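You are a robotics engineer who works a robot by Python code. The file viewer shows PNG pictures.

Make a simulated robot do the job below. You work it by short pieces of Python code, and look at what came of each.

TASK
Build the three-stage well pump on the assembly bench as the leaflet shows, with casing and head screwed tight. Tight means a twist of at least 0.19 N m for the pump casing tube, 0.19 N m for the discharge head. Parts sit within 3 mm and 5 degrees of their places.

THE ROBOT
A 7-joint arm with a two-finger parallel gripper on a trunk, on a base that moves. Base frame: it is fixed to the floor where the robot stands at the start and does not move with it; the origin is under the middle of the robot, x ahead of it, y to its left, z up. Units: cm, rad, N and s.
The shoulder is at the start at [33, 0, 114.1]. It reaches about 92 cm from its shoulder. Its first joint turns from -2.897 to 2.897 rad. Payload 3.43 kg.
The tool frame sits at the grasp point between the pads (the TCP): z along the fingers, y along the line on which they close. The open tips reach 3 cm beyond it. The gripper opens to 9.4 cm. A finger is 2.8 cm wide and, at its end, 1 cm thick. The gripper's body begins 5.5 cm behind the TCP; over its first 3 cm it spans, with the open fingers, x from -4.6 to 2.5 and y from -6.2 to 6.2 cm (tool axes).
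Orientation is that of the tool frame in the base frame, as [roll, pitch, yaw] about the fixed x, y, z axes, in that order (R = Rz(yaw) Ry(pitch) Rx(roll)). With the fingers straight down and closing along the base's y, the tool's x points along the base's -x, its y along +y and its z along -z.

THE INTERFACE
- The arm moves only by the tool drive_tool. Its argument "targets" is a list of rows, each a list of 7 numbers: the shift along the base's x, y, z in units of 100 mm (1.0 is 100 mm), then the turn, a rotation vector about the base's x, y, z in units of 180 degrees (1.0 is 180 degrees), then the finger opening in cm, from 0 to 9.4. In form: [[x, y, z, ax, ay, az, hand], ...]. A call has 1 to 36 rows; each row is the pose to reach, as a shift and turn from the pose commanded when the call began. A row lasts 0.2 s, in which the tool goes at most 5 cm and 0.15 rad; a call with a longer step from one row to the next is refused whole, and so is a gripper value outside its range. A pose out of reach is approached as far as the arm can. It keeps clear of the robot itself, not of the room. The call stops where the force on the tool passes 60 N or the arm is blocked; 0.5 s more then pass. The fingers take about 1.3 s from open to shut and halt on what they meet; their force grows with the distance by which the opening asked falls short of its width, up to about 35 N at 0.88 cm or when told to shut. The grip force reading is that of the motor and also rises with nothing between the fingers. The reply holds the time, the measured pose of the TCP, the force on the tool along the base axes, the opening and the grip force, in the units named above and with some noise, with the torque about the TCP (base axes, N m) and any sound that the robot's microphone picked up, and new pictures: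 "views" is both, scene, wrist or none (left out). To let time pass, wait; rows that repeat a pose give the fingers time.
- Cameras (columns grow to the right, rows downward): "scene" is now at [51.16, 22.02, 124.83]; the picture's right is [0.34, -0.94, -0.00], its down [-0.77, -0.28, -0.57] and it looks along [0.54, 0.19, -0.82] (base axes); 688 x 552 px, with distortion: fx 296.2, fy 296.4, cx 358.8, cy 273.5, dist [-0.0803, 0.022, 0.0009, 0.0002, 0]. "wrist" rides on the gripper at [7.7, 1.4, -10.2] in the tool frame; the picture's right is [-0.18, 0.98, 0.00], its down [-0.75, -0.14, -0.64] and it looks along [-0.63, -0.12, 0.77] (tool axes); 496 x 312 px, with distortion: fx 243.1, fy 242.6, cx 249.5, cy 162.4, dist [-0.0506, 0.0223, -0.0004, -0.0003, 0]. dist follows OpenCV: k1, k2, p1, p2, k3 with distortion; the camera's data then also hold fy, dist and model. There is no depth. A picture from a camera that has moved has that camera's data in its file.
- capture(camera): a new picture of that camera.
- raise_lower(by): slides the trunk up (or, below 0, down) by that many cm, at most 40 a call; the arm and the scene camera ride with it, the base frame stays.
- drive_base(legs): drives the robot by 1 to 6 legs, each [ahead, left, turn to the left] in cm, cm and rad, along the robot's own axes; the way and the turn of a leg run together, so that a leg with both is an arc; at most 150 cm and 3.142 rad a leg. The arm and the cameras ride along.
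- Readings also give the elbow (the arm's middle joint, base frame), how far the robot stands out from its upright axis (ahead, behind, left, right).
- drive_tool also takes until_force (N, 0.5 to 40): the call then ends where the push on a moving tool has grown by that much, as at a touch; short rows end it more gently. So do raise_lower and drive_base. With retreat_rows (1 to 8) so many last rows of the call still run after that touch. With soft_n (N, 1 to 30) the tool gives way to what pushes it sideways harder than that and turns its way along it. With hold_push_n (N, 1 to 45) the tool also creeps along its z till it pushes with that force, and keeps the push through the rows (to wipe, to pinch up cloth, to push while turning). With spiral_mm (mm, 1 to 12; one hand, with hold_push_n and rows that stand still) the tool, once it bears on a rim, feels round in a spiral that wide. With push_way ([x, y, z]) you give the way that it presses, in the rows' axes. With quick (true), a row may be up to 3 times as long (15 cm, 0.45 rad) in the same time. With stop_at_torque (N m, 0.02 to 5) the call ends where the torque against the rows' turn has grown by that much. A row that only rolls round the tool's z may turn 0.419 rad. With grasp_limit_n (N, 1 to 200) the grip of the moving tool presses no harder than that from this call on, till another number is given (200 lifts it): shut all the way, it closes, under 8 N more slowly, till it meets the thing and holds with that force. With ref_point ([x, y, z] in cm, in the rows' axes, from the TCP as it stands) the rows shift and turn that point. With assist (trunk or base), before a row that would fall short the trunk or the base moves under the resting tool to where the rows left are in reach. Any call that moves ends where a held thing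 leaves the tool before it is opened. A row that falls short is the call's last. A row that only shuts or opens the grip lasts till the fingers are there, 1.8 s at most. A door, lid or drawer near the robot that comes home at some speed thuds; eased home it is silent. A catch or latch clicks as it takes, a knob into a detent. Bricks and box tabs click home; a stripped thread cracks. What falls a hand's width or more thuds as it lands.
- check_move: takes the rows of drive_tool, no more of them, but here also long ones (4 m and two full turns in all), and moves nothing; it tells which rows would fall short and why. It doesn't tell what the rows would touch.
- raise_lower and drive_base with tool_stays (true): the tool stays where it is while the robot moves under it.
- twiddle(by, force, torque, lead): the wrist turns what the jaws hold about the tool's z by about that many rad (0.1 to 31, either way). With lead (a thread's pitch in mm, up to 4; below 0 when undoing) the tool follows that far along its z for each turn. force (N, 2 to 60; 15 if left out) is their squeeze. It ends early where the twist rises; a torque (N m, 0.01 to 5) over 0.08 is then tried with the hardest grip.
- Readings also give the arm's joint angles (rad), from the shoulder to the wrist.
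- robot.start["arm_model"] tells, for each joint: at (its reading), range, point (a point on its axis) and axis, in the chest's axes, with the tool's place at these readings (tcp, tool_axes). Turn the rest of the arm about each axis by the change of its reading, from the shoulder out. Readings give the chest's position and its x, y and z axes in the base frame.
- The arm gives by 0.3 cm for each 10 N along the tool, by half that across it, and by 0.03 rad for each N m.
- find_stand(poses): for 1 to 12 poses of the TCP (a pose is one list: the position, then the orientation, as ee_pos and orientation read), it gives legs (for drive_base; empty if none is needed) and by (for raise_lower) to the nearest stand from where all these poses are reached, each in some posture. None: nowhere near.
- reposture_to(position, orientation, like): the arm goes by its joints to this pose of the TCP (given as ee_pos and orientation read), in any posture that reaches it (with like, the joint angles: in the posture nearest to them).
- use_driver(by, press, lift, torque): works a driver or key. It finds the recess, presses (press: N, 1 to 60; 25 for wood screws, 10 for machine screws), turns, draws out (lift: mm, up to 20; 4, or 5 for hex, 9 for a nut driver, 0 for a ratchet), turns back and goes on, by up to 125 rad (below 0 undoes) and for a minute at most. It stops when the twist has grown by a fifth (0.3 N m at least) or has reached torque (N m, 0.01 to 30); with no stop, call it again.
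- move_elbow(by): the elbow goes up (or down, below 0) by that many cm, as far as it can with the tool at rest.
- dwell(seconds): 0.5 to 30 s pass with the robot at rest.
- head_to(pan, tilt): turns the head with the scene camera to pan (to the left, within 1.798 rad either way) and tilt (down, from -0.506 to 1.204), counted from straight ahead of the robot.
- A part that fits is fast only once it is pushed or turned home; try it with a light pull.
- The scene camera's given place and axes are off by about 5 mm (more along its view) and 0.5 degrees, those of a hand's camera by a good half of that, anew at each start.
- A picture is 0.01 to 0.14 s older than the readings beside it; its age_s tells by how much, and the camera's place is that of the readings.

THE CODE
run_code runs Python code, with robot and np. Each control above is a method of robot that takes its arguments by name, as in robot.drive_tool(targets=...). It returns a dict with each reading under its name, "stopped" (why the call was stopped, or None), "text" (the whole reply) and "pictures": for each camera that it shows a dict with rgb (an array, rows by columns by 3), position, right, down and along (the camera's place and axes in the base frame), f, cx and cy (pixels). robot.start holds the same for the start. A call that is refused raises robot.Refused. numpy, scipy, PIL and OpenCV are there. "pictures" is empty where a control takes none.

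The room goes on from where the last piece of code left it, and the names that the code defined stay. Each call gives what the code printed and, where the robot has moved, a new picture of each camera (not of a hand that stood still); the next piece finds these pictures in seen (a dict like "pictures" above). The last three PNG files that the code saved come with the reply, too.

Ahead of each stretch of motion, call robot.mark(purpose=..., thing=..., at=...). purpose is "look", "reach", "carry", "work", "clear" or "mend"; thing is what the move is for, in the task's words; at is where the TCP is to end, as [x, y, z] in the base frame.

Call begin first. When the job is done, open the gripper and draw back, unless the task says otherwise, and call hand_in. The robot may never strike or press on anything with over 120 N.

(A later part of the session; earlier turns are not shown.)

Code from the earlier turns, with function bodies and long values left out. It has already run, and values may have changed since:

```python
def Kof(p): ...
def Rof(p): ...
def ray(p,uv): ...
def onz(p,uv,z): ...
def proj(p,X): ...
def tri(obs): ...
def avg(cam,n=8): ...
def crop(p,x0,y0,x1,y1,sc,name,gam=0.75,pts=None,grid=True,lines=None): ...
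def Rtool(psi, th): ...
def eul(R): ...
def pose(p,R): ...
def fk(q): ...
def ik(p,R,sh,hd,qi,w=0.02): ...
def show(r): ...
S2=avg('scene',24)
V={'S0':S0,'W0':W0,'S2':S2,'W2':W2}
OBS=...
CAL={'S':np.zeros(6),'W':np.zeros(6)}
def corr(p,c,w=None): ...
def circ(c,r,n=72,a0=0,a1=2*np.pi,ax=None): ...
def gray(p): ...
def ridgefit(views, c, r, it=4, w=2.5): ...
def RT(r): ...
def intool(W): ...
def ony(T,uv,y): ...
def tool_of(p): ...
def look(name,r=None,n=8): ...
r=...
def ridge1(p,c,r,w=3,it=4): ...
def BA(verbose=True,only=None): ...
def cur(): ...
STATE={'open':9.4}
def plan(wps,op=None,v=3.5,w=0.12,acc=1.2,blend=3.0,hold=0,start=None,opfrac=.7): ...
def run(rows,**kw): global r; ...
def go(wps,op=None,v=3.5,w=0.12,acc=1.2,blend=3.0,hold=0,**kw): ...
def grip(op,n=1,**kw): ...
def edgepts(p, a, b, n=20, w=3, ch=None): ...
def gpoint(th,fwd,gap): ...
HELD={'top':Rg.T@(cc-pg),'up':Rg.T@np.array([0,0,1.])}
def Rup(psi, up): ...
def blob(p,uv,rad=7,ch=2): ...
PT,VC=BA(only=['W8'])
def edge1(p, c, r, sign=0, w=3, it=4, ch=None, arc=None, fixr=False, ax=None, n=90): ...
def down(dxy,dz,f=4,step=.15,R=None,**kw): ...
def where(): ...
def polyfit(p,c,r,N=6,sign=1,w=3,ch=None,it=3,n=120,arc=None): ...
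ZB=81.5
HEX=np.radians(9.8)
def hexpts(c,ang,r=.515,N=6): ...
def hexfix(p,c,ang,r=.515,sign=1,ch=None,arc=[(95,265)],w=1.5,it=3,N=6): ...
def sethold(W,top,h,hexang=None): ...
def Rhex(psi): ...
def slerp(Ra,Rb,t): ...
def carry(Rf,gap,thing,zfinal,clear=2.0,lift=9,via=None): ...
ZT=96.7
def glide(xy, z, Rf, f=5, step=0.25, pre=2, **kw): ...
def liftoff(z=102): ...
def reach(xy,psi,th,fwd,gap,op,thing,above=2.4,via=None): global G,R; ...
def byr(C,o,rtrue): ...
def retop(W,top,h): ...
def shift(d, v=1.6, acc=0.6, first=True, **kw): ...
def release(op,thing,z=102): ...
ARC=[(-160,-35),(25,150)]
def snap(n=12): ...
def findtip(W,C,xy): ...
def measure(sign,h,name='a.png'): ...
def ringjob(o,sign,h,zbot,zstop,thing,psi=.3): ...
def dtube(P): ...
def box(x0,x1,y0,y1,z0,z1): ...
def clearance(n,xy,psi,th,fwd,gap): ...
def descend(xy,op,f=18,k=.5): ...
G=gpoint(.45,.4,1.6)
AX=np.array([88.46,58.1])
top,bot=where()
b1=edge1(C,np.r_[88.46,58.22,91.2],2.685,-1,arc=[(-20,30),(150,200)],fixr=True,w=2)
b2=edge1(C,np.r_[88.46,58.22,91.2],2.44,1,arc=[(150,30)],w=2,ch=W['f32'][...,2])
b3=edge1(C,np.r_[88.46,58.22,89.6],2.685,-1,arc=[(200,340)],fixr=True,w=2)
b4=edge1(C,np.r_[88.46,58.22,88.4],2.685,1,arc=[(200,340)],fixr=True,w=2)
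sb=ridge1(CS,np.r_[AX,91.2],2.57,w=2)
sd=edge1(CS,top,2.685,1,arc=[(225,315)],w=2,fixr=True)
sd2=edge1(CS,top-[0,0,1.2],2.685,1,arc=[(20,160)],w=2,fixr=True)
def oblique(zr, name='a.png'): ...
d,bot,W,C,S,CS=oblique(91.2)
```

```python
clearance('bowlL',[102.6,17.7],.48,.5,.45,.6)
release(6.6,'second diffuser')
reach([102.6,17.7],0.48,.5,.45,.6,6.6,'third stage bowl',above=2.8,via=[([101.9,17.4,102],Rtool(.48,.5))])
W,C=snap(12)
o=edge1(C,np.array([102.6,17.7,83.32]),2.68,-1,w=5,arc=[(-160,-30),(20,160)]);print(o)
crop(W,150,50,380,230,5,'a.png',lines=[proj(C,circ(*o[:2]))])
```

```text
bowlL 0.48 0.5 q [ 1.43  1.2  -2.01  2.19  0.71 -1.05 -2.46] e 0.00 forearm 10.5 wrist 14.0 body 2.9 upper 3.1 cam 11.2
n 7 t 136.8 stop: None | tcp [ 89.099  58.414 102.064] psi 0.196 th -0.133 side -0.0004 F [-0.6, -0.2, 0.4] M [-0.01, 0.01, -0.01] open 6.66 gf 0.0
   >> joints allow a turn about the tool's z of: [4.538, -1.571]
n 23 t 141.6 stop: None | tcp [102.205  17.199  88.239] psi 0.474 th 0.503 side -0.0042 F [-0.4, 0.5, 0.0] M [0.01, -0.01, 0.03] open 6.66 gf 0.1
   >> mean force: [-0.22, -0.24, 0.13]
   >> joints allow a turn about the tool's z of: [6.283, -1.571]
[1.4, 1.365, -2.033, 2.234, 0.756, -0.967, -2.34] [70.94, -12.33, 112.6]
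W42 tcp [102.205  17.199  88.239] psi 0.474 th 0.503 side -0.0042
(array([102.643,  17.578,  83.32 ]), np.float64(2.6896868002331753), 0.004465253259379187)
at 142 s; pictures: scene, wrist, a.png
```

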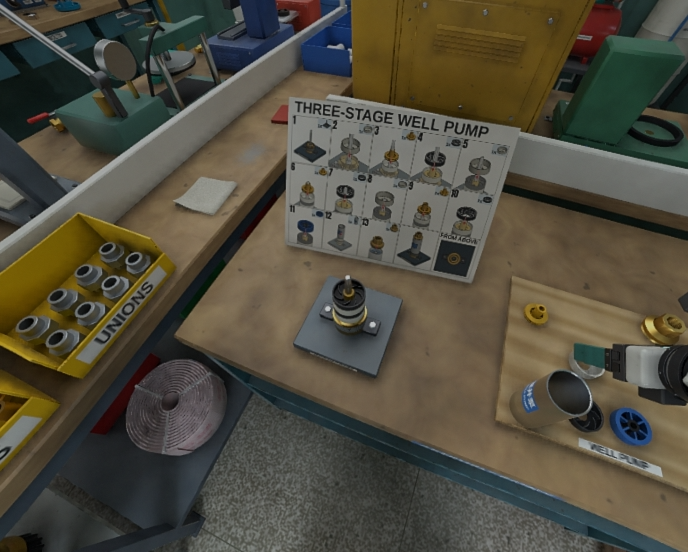

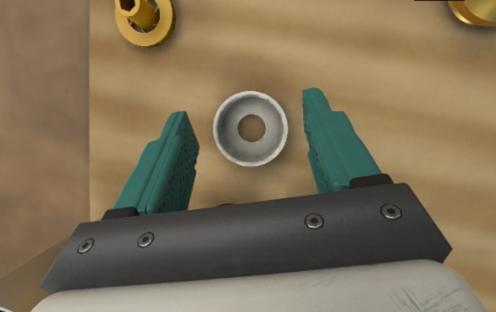

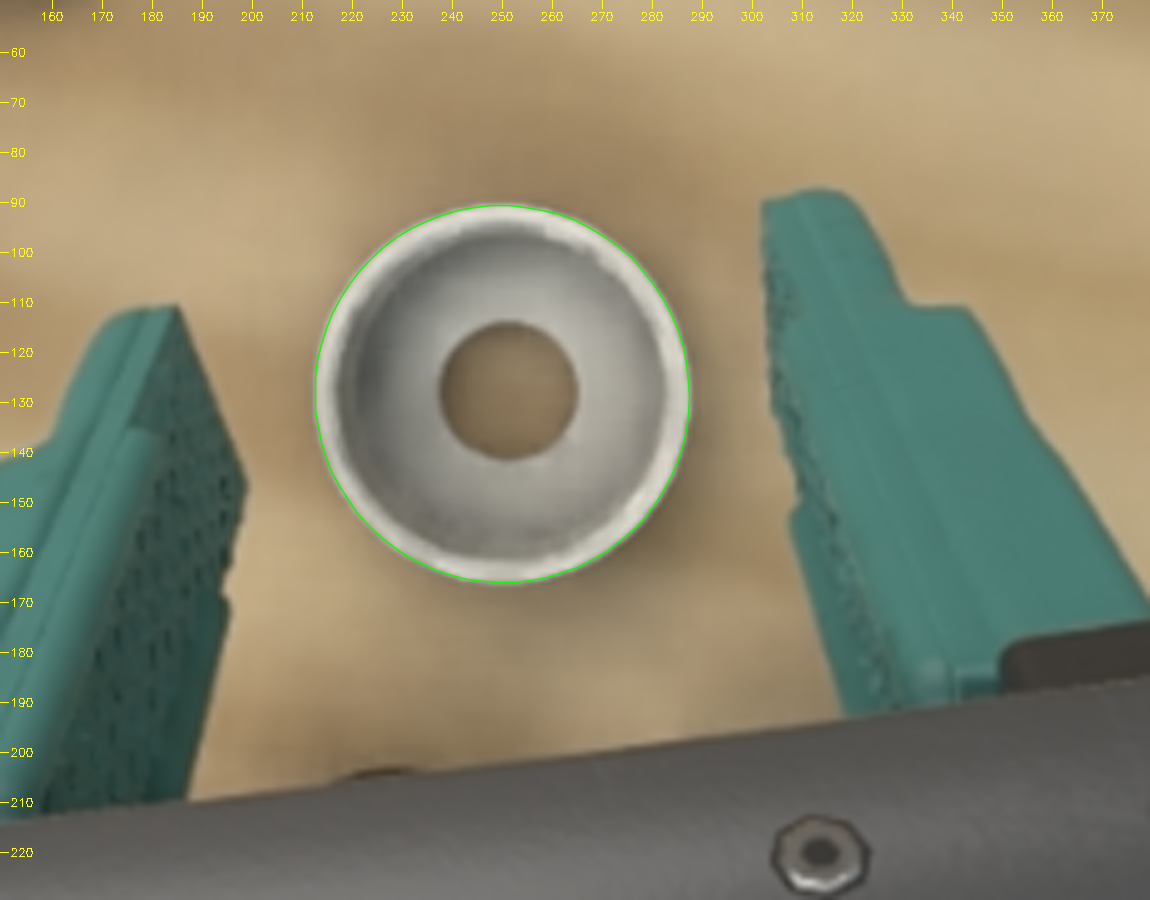

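```python
def ringjob(o,sign,h,zbot,zstop,thing,psi=.3):
    if not descend(o[0][:2],STATE['open']): return
    W,C=snap();o=edge1(C,o[0],2.68,sign,w=4,arc=ARC);print(o)
    sethold(W,byr(C,o,2.685),h)
    if not(5.0<r['opening']<5.4 and o[2]<.02): return
    if not carry(Rup(psi,HELD['up']),.6,thing,zbot): return
    ok,d,bot=measure(sign,h,'a.png')
    if not ok or np.linalg.norm(d)>.45: return
    shift([*(.85*d),zstop-bot[2]],v=1.5,acc=.5)
    ok,d,bot=measure(sign,h,'b.png')
    if not ok or np.linalg.norm(d)>.3: return
    down(.85*d+[.015,-.015],bot[2]-zbot+.6,f=5,step=.2)
    measure(sign,h,'c.png')
ringjob(o,-1,1.85,92.1,92.9,'third stage bowl onto the shaft')
```

```text
n 5 t 143.2 stop: None | tcp [102.088  17.418  85.702] psi 0.474 th 0.502 side -0.0055 F [0.6, -0.3, -0.5] M [0.03, -0.01, -0.01] open 6.66 gf 0.1
   >> joints allow a turn about the tool's z of: [6.283, -1.571]
n 1 t 144.3 stop: None | tcp [102.045  17.423  85.683] psi 0.474 th 0.502 side -0.0060 F [-0.4, -0.5, -0.7] M [0.04, 0.03, -0.02] open 5.23 gf 16.4
   >> mean force: [0.11, 0.01, 0.27]
   >> joints allow a turn about the tool's z of: [6.283, -1.571]
W43 tcp [102.045  17.423  85.683] psi 0.474 th 0.502 side -0.0060
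(array([102.529,  17.665,  83.32 ]), np.float64(2.709074769706531), 0.005801312143558945)
{'top': array([-0.59 ,  0.035,  2.221]), 'up': array([ 0.481, -0.006, -0.877]), 'bot': array([-1.48 ,  0.046,  3.842])}
n 23 t 149.0 stop: None | tcp [ 88.057  58.01  101.4  ] psi 0.308 th 0.499 side -0.0003 F [0.4, -0.9, 0.6] M [-0.02, 0.03, 0.04] open 5.23 gf 15.6
   >> mean force: [0.11, 0.08, -0.17]
   >> joints allow a turn about the tool's z of: [4.363, -2.094]
[0.201, 1.553, -1.73, 2.257, 0.993, -1.651, -1.182] [92.2, 23.57, 120.27]
W44 tcp [ 88.057  58.01  101.4  ] psi 0.308 th 0.499 side -0.0003
pred top [88.586 58.143 99.168] rim (array([88.588, 58.14 , 99.168]), np.float64(2.683334698503489), 0.0033708206337885738) tip (array([88.528, 58.159, 96.7  ]), np.float64(0.3145917205399167), 0.005284525977293841) off [-0.058  0.016] tip-top dz -2.326
n 7 t 150.6 stop: None | tcp [87.986 57.895 96.908] psi 0.296 th 0.501 side -0.0013 F [-0.3, -0.6, -0.3] M [-0.02, -0.02, 0.0] open 5.23 gf 15.0
   >> joints allow a turn about the tool's z of: [4.538, -2.094]
W45 tcp [87.986 57.895 96.908] psi 0.296 th 0.501 side -0.0013
pred top [88.52  58.025 94.676] rim (array([88.522, 58.023, 94.676]), np.float64(2.683988869681828), 0.0031729628774197494) tip (array([88.484, 57.999, 96.7  ]), np.float64(0.3103059420313812), 0.0027353148980495956) off [-0.036 -0.026] tip-top dz 1.954
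n 7 t 152.3 stop: stopped in row 6: the force on the tool changed by as much as was asked; the commanded pose now lies on the row's line, as far along as the tool got | tcp [88.027 57.914 96.327] psi 0.297 th 0.502 side -0.0027 F [-0.7, -0.5, 1.0] M [0.05, -0.02, 0.02] open 5.23 gf 16.0
   >> joints allow a turn about the tool's z of: [4.538, -2.094]
   >> stopped in row 6: the force on the tool changed by as much as was asked; the commanded pose now lies on the row's line, as far along as the tool got
W46 tcp [88.027 57.914 96.327] psi 0.297 th 0.502 side -0.0027
pred top [88.563 58.049 94.096] rim (array([88.567, 58.047, 94.096]), np.float64(2.6830819032711113), 0.0034438752952574703) tip (array([88.541, 58.044, 96.7  ]), np.float64(0.3140321446084948), 0.00251085797181147) off [-0.022 -0.005] tip-top dz 2.682
at 152 s; pictures: scene, wrist, a.png, b.png, c.png
```

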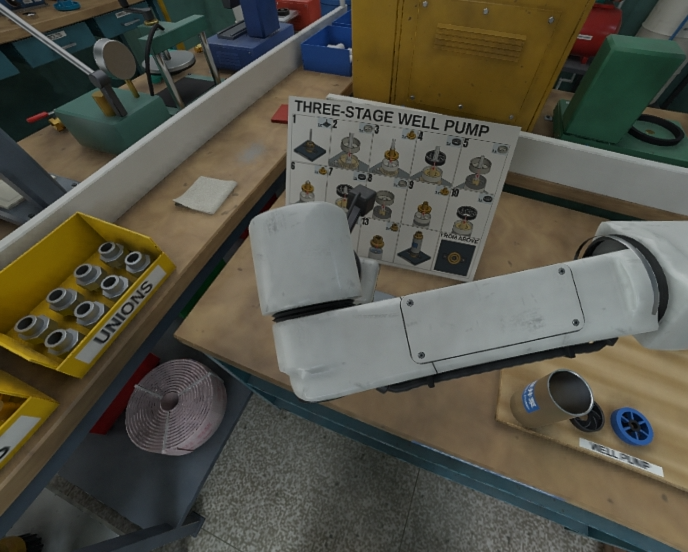

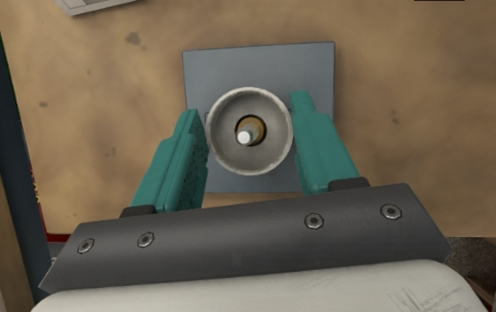

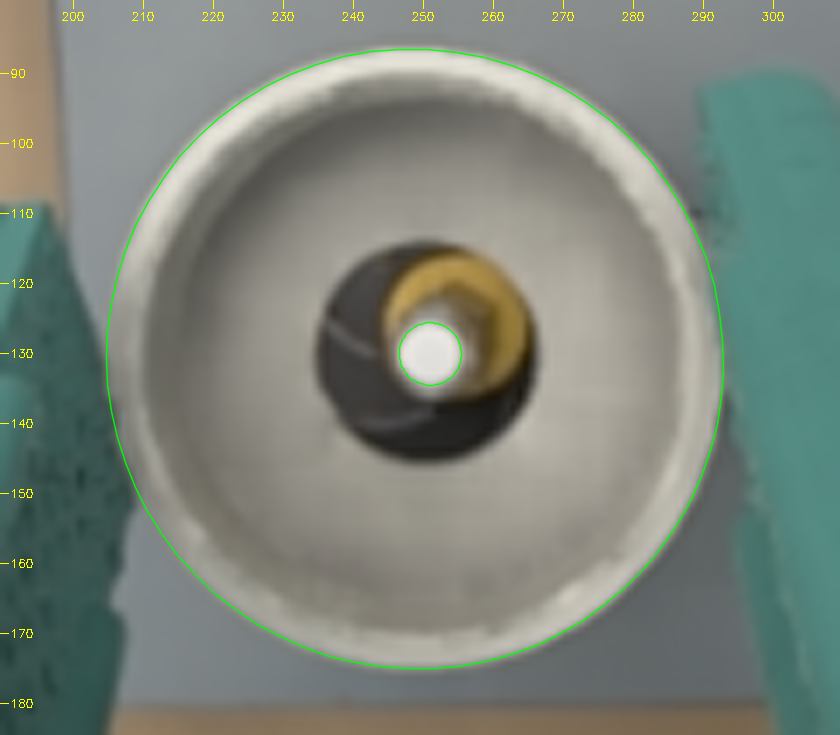

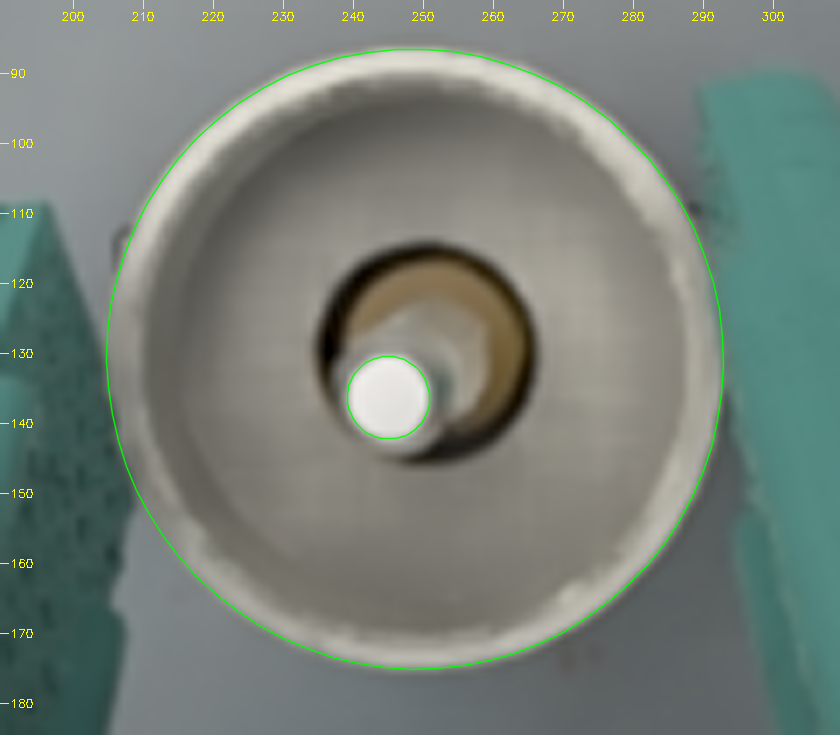

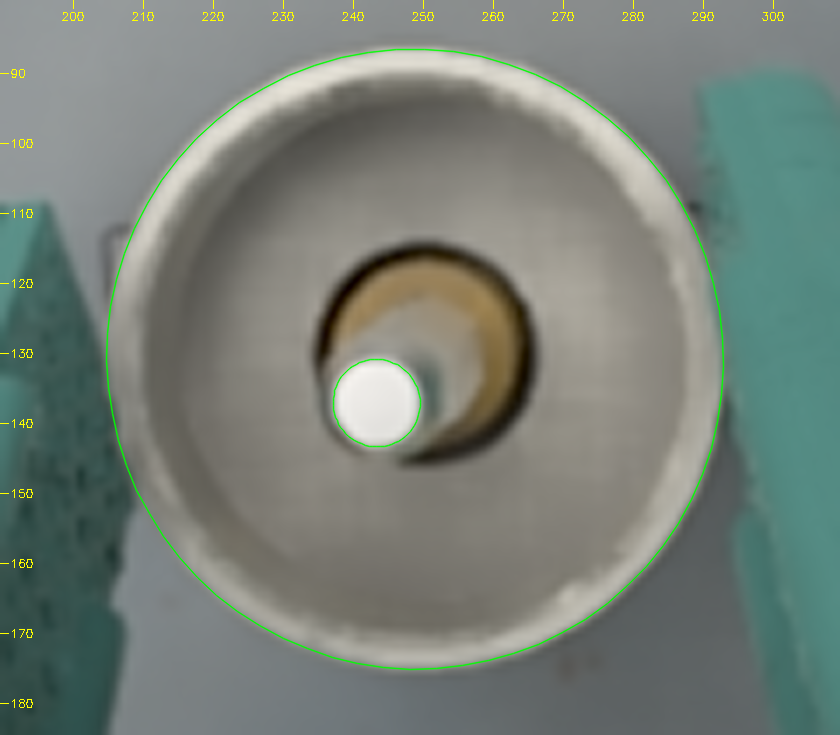

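```python
release(6.6,'third stage bowl',101.5)
reach([108.05,27.8],0.45,.43,.4,1.6,3.6,'third impeller',above=1.9,via=[([107.7,27.6,101],Rtool(.45,.43))])
W,C=snap(16)
o=polyfit(C,np.array([108.05,27.8,84.3]),.51,w=4);print(o);o2=hexfix(C,o[0],o[2],arc=[(0,359.9)],ch=W['f32'][...,0]);print(o2)
crop(W,205,90,295,180,10,'a.png',lines=[proj(C,hexpts(o[0],o[2]))])
```

```text
n 6 t 154.3 stop: None | tcp [ 87.846  57.882 101.436] psi 0.298 th 0.502 side -0.0011 F [-0.2, -0.1, 0.1] M [0.0, -0.01, -0.01] open 6.57 gf 0.0
   >> joints allow a turn about the tool's z of: [4.363, -2.094]
n 19 t 158.2 stop: None | tcp [107.958  27.669  88.396] psi 0.449 th 0.429 side -0.0026 F [-0.2, -1.0, -1.2] M [-0.01, -0.05, 0.03] open 3.57 gf 0.0
   >> mean force: [-0.02, 0.17, 0.15]
   >> joints allow a turn about the tool's z of: [6.109, -1.571]
[1.021, 1.395, -1.95, 2.042, 0.869, -1.058, -2.161] [82.58, -4.31, 114.08]
W47 tcp [107.958  27.669  88.396] psi 0.449 th 0.429 side -0.0026
(array([108.127,  27.739,  84.3  ]), np.float64(0.509), np.float64(26.0), 0.0048)
(array([108.127,  27.739,  84.3  ]), 26.2, 0.0055)
at 158 s; pictures: scene, wrist, a.png
```

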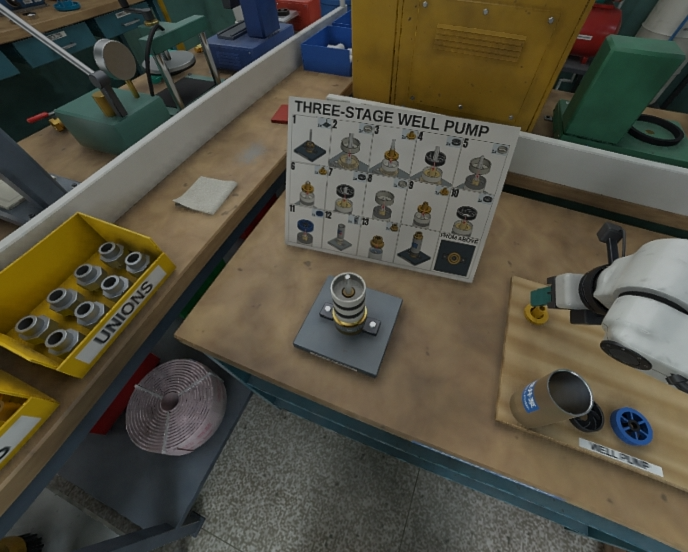

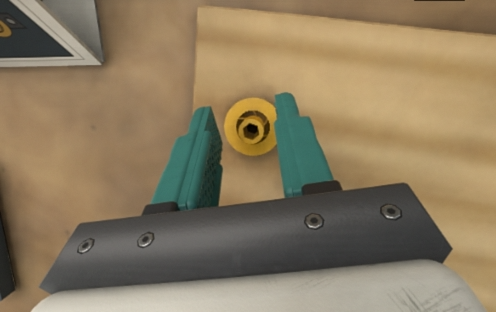

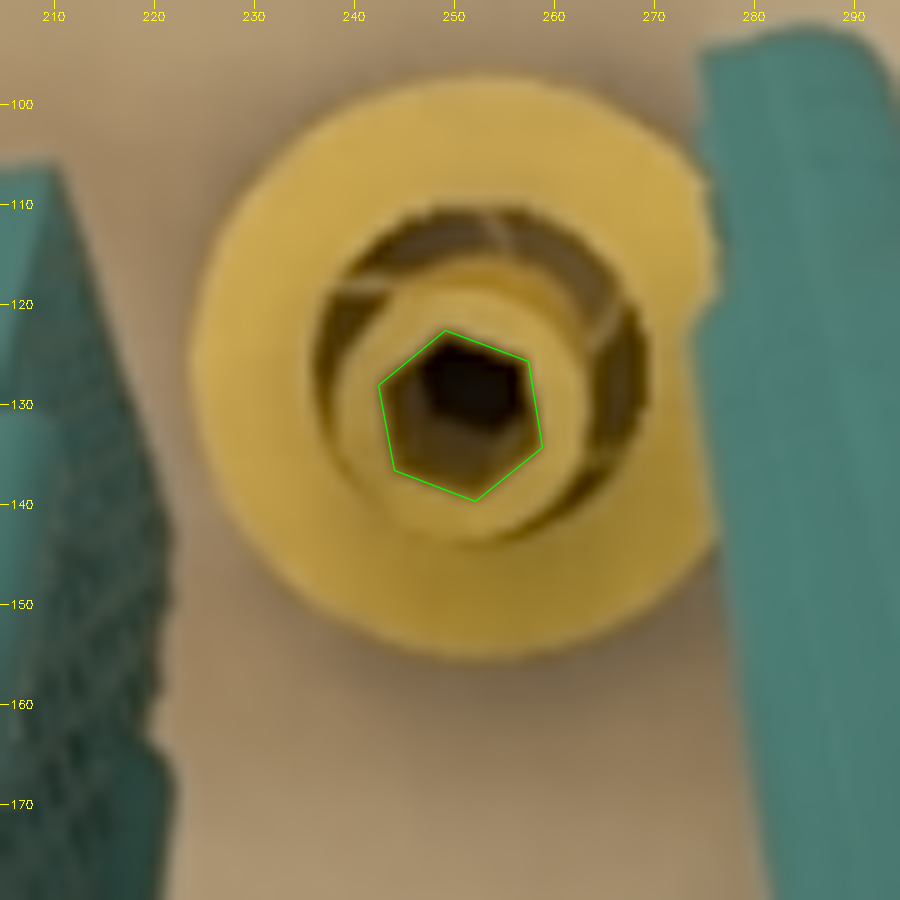

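```python
descend(o[0][:2],2.8,22)
W,C=snap(24);Wg=W
Rn,pn=tool_of(W);c0=pn+Rn@G;c0[2]=84.3
ht=hexfix(C,c0,26.1,w=2.5,it=5,arc=[(80,280)],ch=W['f32'][...,0]);print(c0,ht)
ht=hexfix(C,ht[0],26.1,w=1.5,arc=[(80,280)]);print(ht)
crop(W,225,103,275,153,16,'a.png',gam=.5,lines=[proj(C,hexpts(*ht[:2])),proj(C,hexpts(ht[0]-[0,0,2.8],ht[1])),proj(C,circ(ht[0],.85)),proj(C,circ(ht[0]-[0,0,2],1.27))])
if abs(ht[1]-26.1)<2.5 and 1.45<r['opening']<1.7 and np.linalg.norm(ht[0]-c0)<.25:
    sethold(Wg,ht[0],2.8,26.1);Rf=Rhex(.2)
    carry(Rf,.55,'third impeller onto the shaft',92.7,via=[(np.r_[pn[:2],102],Rn)])
    top,bot=where();d=cur()[0]@HELD['hex'];print('hex',np.degrees(np.arctan2(d[1],d[0]))%60)
    W,C=snap(24)
    crop(W,225,103,275,153,20,'b.png',gam=.6,lines=[proj(C,hexpts(bot,9.8)),proj(C,hexpts(top,9.8)),proj(C,circ(np.r_[AX,ZT],.31))])
```

```text
n 4 t 159.5 stop: None | tcp [107.946  27.631  86.376] psi 0.449 th 0.429 side -0.0020 F [-0.9, -0.2, 0.3] M [-0.03, -0.02, 0.0] open 2.77 gf 0.0
   >> joints allow a turn about the tool's z of: [6.109, -1.571]
n 1 t 160.6 stop: None | tcp [107.836  27.643  86.361] psi 0.449 th 0.428 side -0.0028 F [0.4, -0.4, 0.9] M [0.03, 0.0, -0.01] open 1.59 gf 20.3
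   >> mean force: [-0.06, -0.03, 0.22]
   >> joints allow a turn about the tool's z of: [6.109, -1.571]
W48 tcp [107.836  27.643  86.361] psi 0.449 th 0.428 side -0.0028
[108.037  27.755  84.3  ] (array([108.104,  27.737,  84.3  ]), 27.1, 0.0063)
(array([108.103,  27.74 ,  84.3  ]), 26.5, 0.0051)
{'top': array([-0.597,  0.034,  1.993]), 'up': array([ 0.415, -0.003, -0.91 ]), 'bot': array([-1.758,  0.042,  4.541]), 'hex': array([ 0.91 , -0.005,  0.415])}
n 21 t 164.9 stop: None | tcp [ 88.149  58.177 102.226] psi 0.172 th 0.428 side -0.0004 F [-0.8, 0.1, -0.8] M [-0.02, 0.02, 0.04] open 1.53 gf 20.4
   >> mean force: [0.07, 0.04, -0.37]
   >> joints allow a turn about the tool's z of: [4.189, -2.094]
[0.169, 1.609, -1.695, 2.197, 1.152, -1.649, -1.08] [92.22, 24.98, 122.66]
top [ 88.435  58.193 100.165] bot [88.438 58.187 97.365] up [-0.001  0.002  1.   ]
hex 10.151086052586097
W49 tcp [ 88.149  58.177 102.226] psi 0.172 th 0.428 side -0.0004
at 165 s; pictures: scene, wrist, a.png, b.png
```

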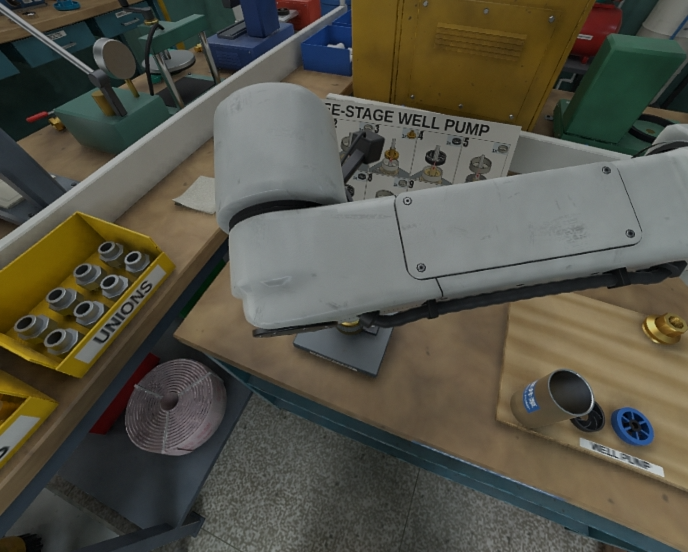

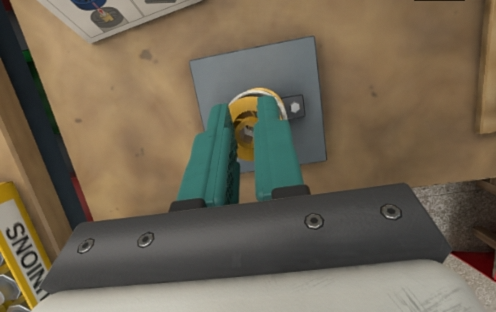

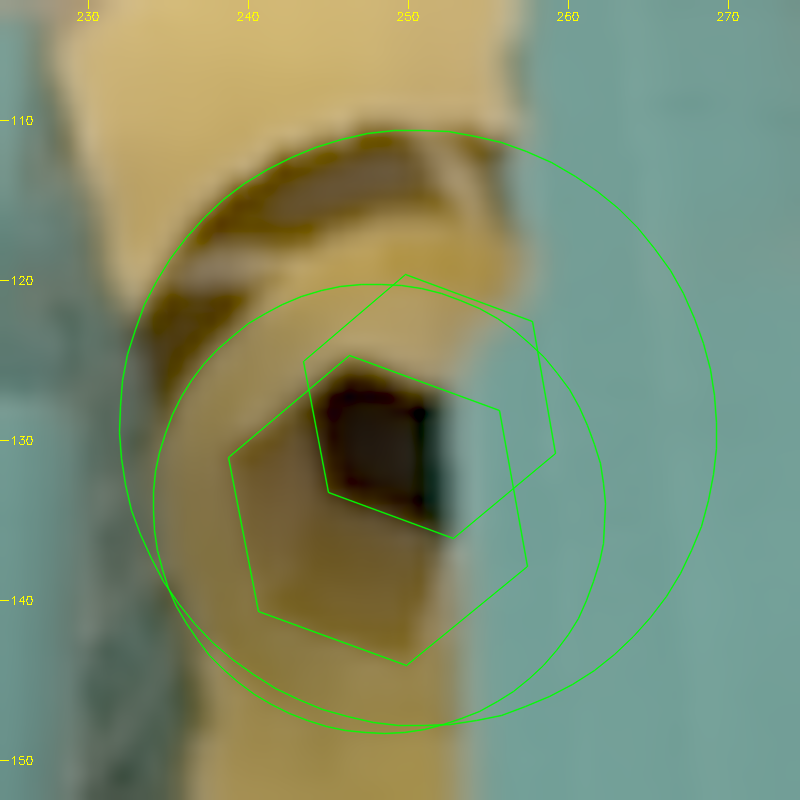

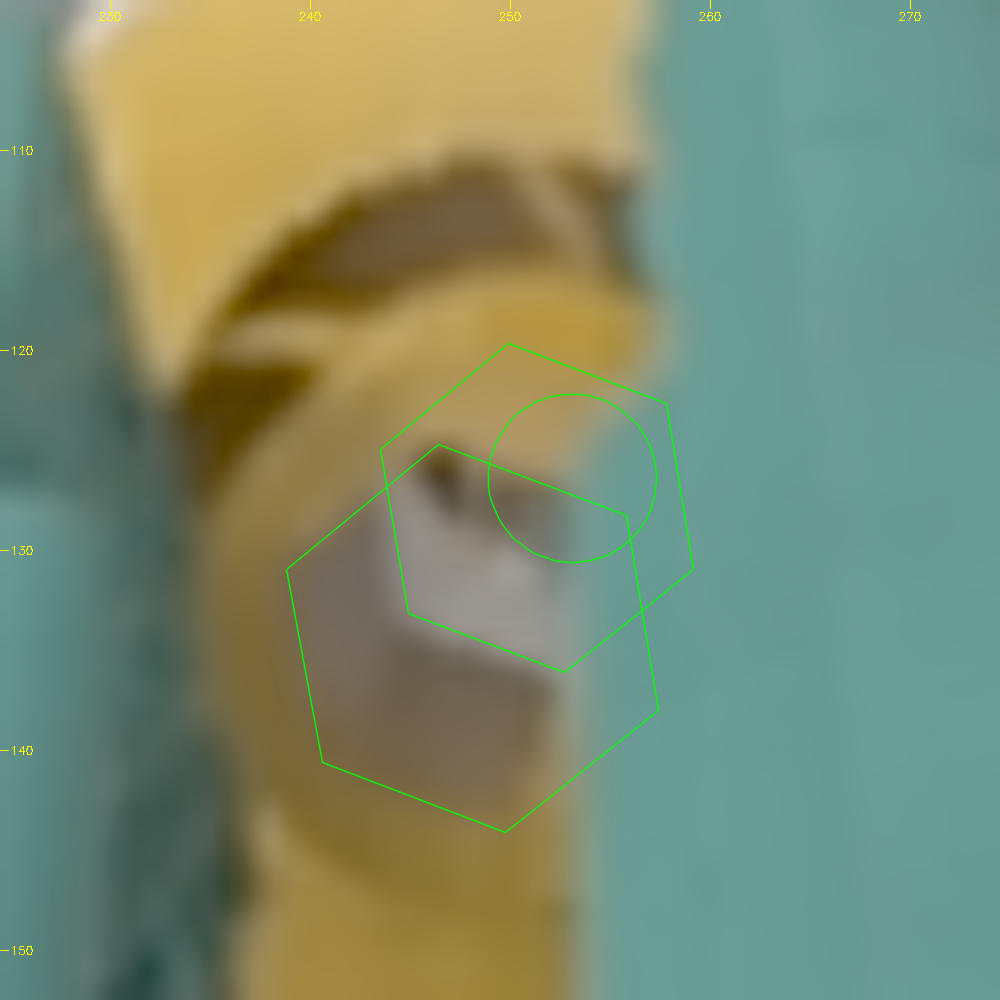

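```python
E1=np.array([np.cos(HEX),np.sin(HEX)]);E2=np.array([-E1[1],E1[0]])
def plateoff(W,segs):
    C=corr(W,CAL['W']);ch=W['f32'][...,0]-W['f32'][...,2];out=[]
    for ax,s,t0,t1 in segs:
        n,t=(E1,E2) if ax==0 else (E2,E1)
        a,b=proj(C,[np.r_[AX+s*7.85*n+t0*t,82.24],np.r_[AX+s*7.85*n+t1*t,82.24]])
        e=edgepts(W,a,b,ch=ch,w=5);e=edgepts(W,e[:3].mean(0),e[-3:].mean(0),ch=ch,w=2.5)
        out.append(np.median(onz(C,e,82.24)[:,:2]@n))
    return np.array(out)
segs=[(0,1,-5,5),(1,1,3.5,7),(1,-1,3.5,7)]
for v in('W27','W35','W36','W44','W45','W46','W21'):
    Wv=V[v];t=findtip(Wv,corr(Wv,CAL['W']),AX)[0][:2];e=plateoff(Wv,segs);print(v,t,(e[0]-t@E1).round(3),((e[1]+e[2])/2-t@E2).round(3))
e=plateoff(W,segs);print(e[0]-AX@E1,(e[1]+e[2])/2-AX@E2)
print(edge1(C,np.r_[AX,94.02],2.685,-1,arc=[(-130,-25)],fixr=True,ch=W['f32'][...,2],w=2))
```

```text
W27 [88.448 58.148] 7.941 0.052
W35 [88.494 58.036] 8.064 0.025
W36 [88.493 58.198] 7.932 0.056
W44 [88.528 58.159] 7.986 0.031
W45 [88.484 57.999] 7.995 -0.0
W46 [88.541 58.044] 8.033 0.038
W21 [88.494 57.954] 7.973 0.011
7.978856358108274 0.01563124123962467
(array([88.426, 58.126, 94.02 ]), np.float64(2.685), 0.019415365869322798)
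at 165 s; pictures: none, as the robot has not moved
```

```python
Rn,pn=cur()
glide([88.46,58.115],92.3,Rn,f=6,step=.3,pre=1)
top,bot=where()
W,C=snap(16)
crop(W,205,98,285,168,12,'a.png',gam=.6,lines=[proj(C,hexpts(top,9.8)),proj(C,circ(np.r_[top[:2],ZT],.31)),proj(C,circ(top-[0,0,2],1.27))])
```

```text
n 18 t 169.1 stop: stopped in row 18: the force on the tool changed by as much as was asked; the commanded pose now lies on the row's line, as far along as the tool got | tcp [88.262 58.168 97.606] psi 0.171 th 0.429 side -0.0010 F [-0.5, -0.1, 0.5] M [-0.04, 0.01, -0.02] open 1.53 gf 20.4
   >> joints allow a turn about the tool's z of: [4.363, -2.094]
   >> stopped in row 18: the force on the tool changed by as much as was asked; the commanded pose now lies on the row's line, as far along as the tool got
top [88.548 58.185 95.545] bot [88.551 58.18  92.745] up [-0.001  0.002  1.   ]
W50 tcp [88.262 58.168 97.606] psi 0.171 th 0.429 side -0.0010
at 169 s; pictures: scene, wrist, a.png
```

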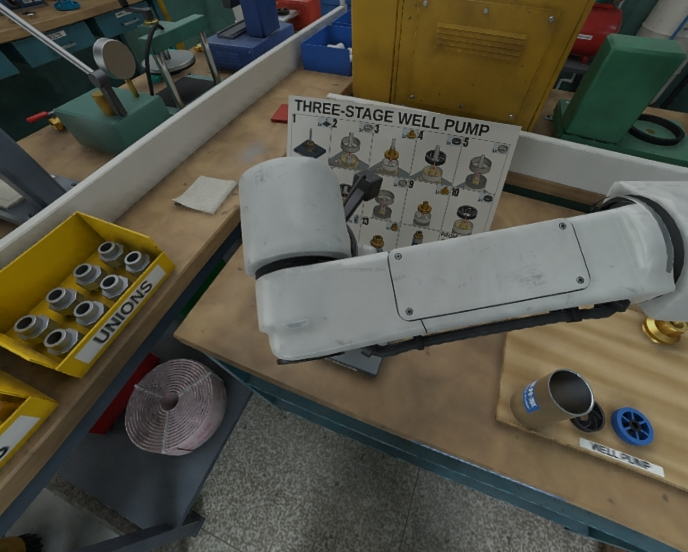

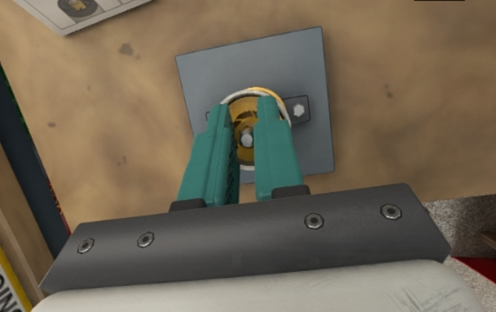

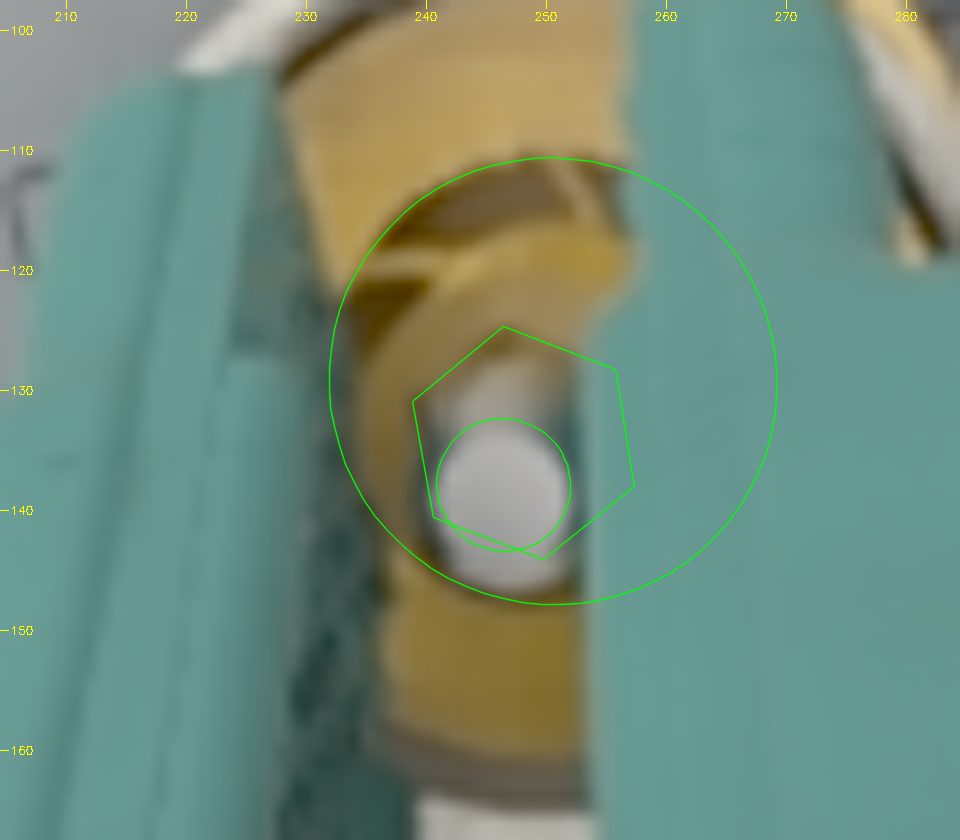

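```python
release(4.6,'third impeller',101.8)
W,C=snap(8);crop(W,195,70,315,180,7,'b.png')
Rp=Rtool(-1.17,-.13);tp=np.r_[93.3,16.7,ZB]-Rp@gpoint(-.13,1.4,.72)
reach([93.3,16.7],-1.17,-.13,1.4,.72,6.6,'third diffuser',above=4.5,via=[(np.r_[tp[:2],103],Rp)])
W,C=snap(16)
o=edge1(C,np.array([93.3,16.7,82.92]),2.685,1,w=6,arc=[(0,180)],fixr=True);print(o)
o3=edge1(C,o[0]-[0,0,1.2],2.685,1,w=2.5,arc=[(190,340)],fixr=True);print(o3)
crop(W,180,30,330,150,7,'a.png',lines=[proj(C,circ(*o[:2])),proj(C,circ(*o3[:2]))])
```

```text
n 5 t 171.2 stop: None | tcp [ 88.324  58.031 101.769] psi 0.172 th 0.427 side -0.0009 F [0.3, -0.6, 0.2] M [0.0, -0.03, -0.03] open 4.57 gf 0.1
   >> joints allow a turn about the tool's z of: [4.189, -2.094]
W51 tcp [ 88.324  58.031 101.769] psi 0.172 th 0.427 side -0.0009
n 26 t 176.6 stop: None | tcp [93.472 16.28  89.465] psi -1.177 th -0.128 side 0.0079 F [-0.6, 0.2, 0.6] M [-0.01, -0.02, 0.0] open 6.56 gf 0.0
   >> mean force: [-0.03, 0.1, -0.19]
   >> joints allow a turn about the tool's z of: [4.014, -2.094]
[1.396, 1.243, -1.756, 2.297, 1.306, -1.578, -0.85] [71.29, -11.21, 108.89]
W52 tcp [93.472 16.28  89.465] psi -1.177 th -0.128 side 0.0079
(array([93.363, 16.632, 82.92 ]), np.float64(2.685), 0.040418180382183255)
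(array([93.465, 16.627, 81.72 ]), np.float64(2.685), 0.04661211570405044)
at 177 s; pictures: scene, wrist, b.png, a.png
```

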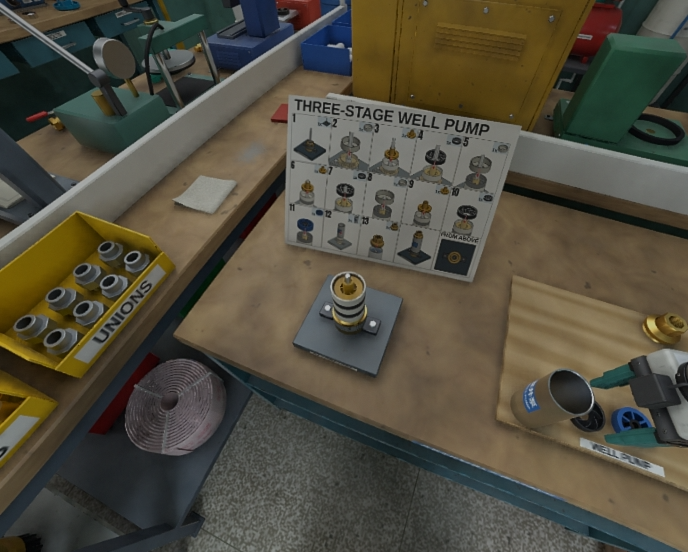

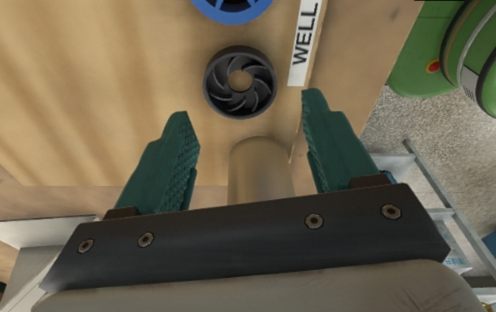

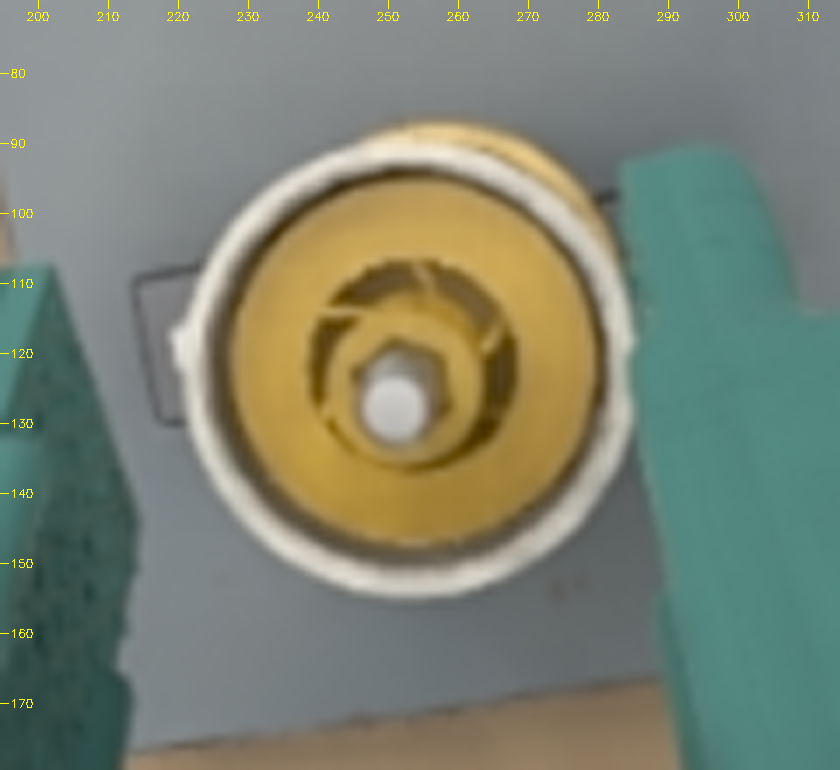

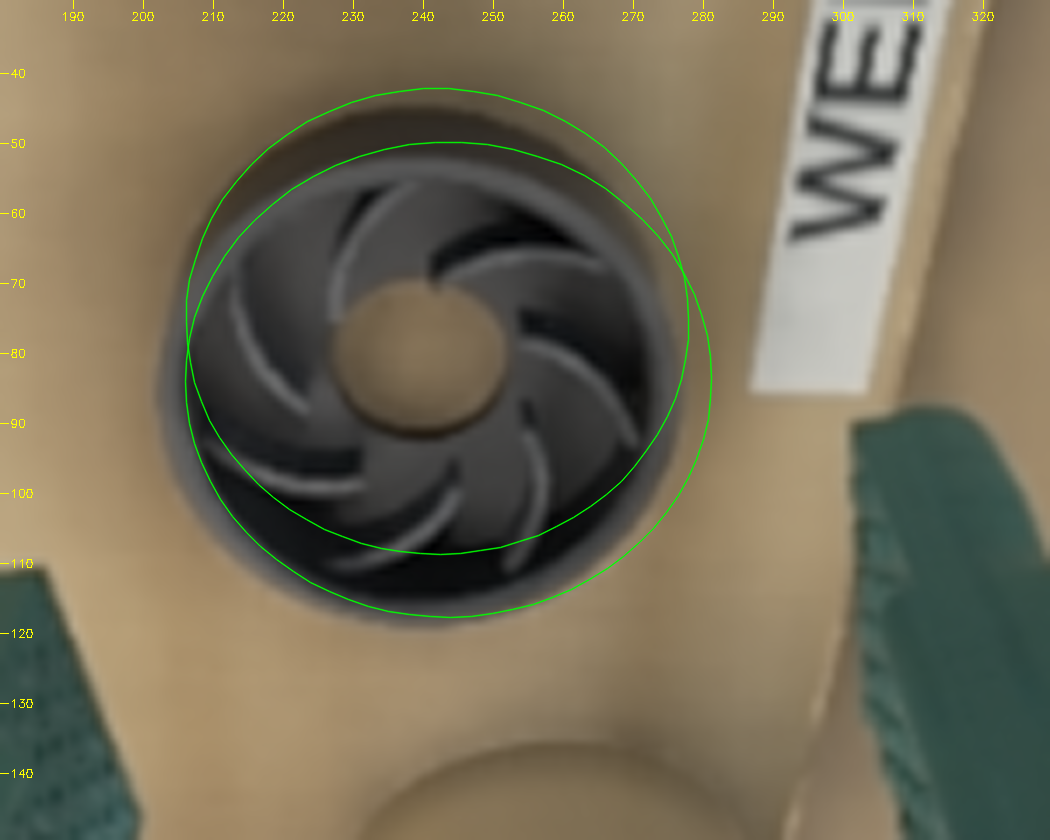

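```python
def difpos(W,C,c0,w=2.5):
    ch=W['f32'][...,0]
    a=edge1(C,c0,2.685,1,w=w,arc=[(5,170)],fixr=True,ch=ch);b=edge1(C,a[0]-[0,0,1.2],2.685,1,w=2.5,arc=[(195,340)],fixr=True,ch=ch);print(a,b)
    return np.r_[.5*(a[0]+b[0])[:2],c0[2]],max(a[2],b[2])
c0=o[0]+onz(C,(239.7,85.8),82.92)[0]-onz(C,(243.5,83.8),82.92)[0]
c,e=difpos(W,C,c0)
print('tube foot',edge1(C,np.array([90.1,24.9,ZB]),3.05,1,w=5,arc=[(200,340)],fixr=True))
if e<.02 and descend(c[:2],6.6,18):
    W,C=snap(16);Wg=W;Rn,pn=tool_of(W);c0=pn+Rn@G;c0[2]=82.92
    c,e=difpos(W,C,c0,w=3.5)
    crop(W,190,60,310,170,7,'b.png',gam=.6,lines=[proj(C,circ(c,2.685)),proj(C,circ(c-[0,0,1.2],2.685))])
    sethold(Wg,c,1.45)
    if e<.03 and 5.1<r['opening']<5.4:
        Rf=Rup(-.5,HELD['up'])
        carry(Rf,.5,'third diffuser onto the shaft',93.75,via=[(np.r_[pn[:2],104.5],Rn)])
        top,bot=where();W,C=snap(16)
        crop(W,170,0,330,170,6,'a.png',gam=.7,lines=[proj(C,circ(top,2.685)),proj(C,circ(np.r_[AX,ZT],.31)),proj(C,circ(np.r_[AX,94.0],2.685))])
```

```text
(array([93.641, 16.832, 82.92 ]), np.float64(2.685), 0.0050897472029127755) (array([93.628, 16.83 , 81.72 ]), np.float64(2.685), 0.006665194999079471)
tube foot (array([90.208, 25.029, 81.5  ]), np.float64(3.05), 0.006990376761794259)
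n 6 t 179.1 stop: None | tcp [93.661 16.216 85.04 ] psi -1.165 th -0.128 side 0.0008 F [-0.2, -0.3, -0.4] M [0.02, 0.02, 0.01] open 6.56 gf 0.1
   >> joints allow a turn about the tool's z of: [4.014, -2.269]
n 1 t 180.2 stop: None | tcp [93.707 16.197 85.072] psi -1.165 th -0.129 side 0.0012 F [-0.7, 0.3, 1.2] M [0.04, -0.05, 0.0] open 5.27 gf 15.5
   >> mean force: [-0.18, -0.3, 0.57]
   >> joints allow a turn about the tool's z of: [4.014, -2.269]
W53 tcp [93.707 16.197 85.072] psi -1.165 th -0.129 side 0.0012
(array([93.478, 16.671, 82.92 ]), np.float64(2.685), 0.00938781234081354) (array([93.474, 16.672, 81.72 ]), np.float64(2.685), 0.005125782171844229)
{'top': array([-0.248,  0.023,  2.202]), 'up': array([-0.128,  0.001, -0.992]), 'bot': array([-0.062,  0.021,  3.64 ])}
n 24 t 185.1 stop: None | tcp [ 89.089  58.161 100.846] psi -0.501 th -0.128 side -0.0026 F [-0.4, -0.6, -0.9] M [0.04, 0.0, 0.02] open 5.27 gf 15.5
   >> mean force: [0.04, 0.3, -0.6]
   >> joints allow a turn about the tool's z of: [3.665, -2.269]
[0.229, 1.454, -1.482, 1.937, 1.58, -1.599, -0.74] [92.43, 22.29, 117.86]
top [88.618 58.399 98.693] bot [88.621 58.404 97.243] up [-0.002 -0.003  1.   ]
W54 tcp [ 89.089  58.161 100.846] psi -0.501 th -0.128 side -0.0026
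at 185 s; pictures: scene, wrist, b.png, a.png
```

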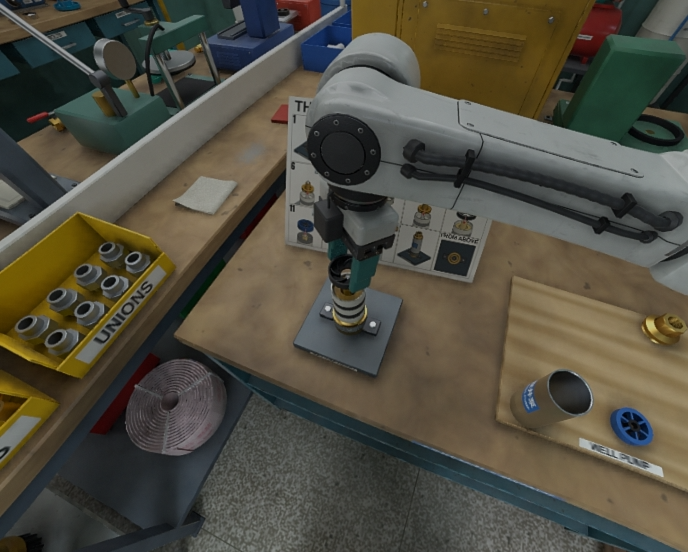

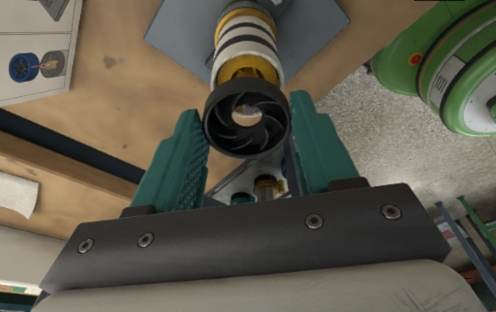

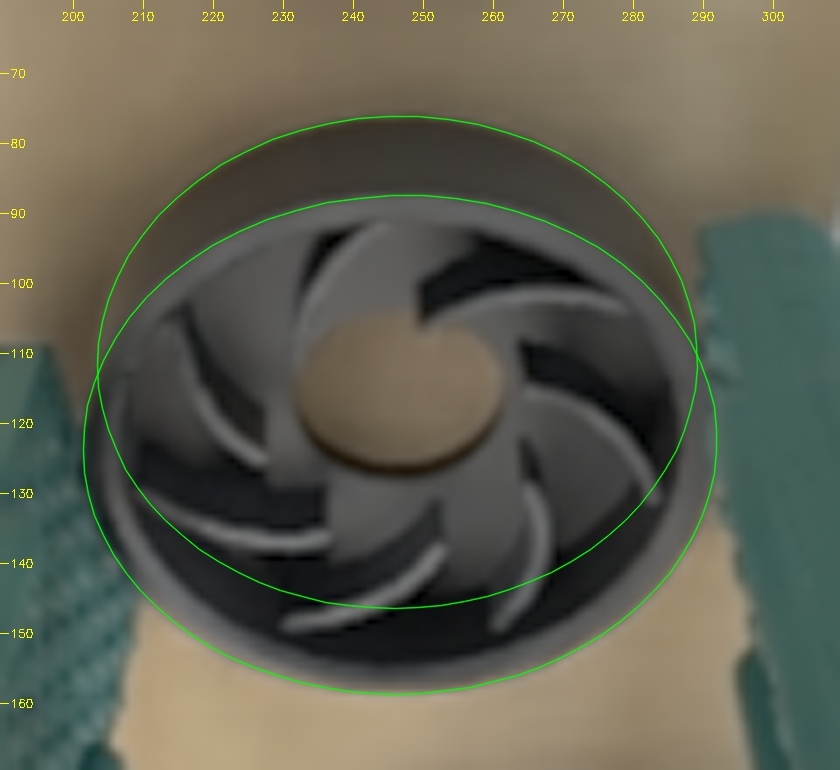

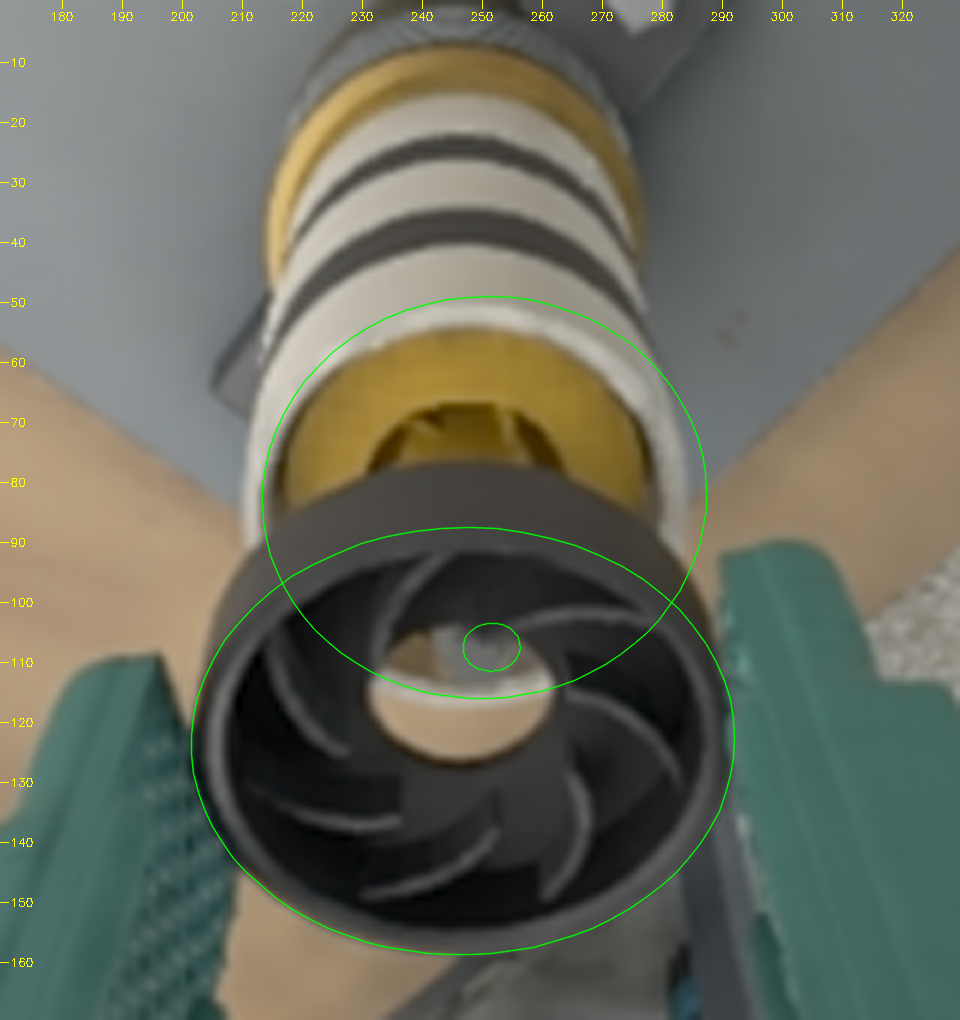

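```python
d,bot,W,C,S,CS=oblique(94.0)
print(edge1(C,np.r_[bot[:2]+d,94.0],2.685,-1,arc=[(-25,10),(165,205),(80,100)],fixr=True,ch=W['f32'][...,2],w=2))
```

```text
W55 tcp [ 89.089  58.161 100.846] psi -0.501 th -0.128 side -0.0026
top [88.618 58.399 98.693] held edge (array([88.615, 58.405, 97.493]), np.float64(2.685), 0.005796846353828933) 
 stack (array([88.556, 58.32 , 92.4  ]), np.float64(2.685), 0.0068796756416258376) (array([88.565, 58.32 , 91.2  ]), np.float64(2.685), 0.0036389168744417333) 
 off [-0.055 -0.085]
(array([88.512, 58.339, 94.   ]), np.float64(2.685), 0.015080956699124126)
at 185 s; pictures: a.png, s.png
```

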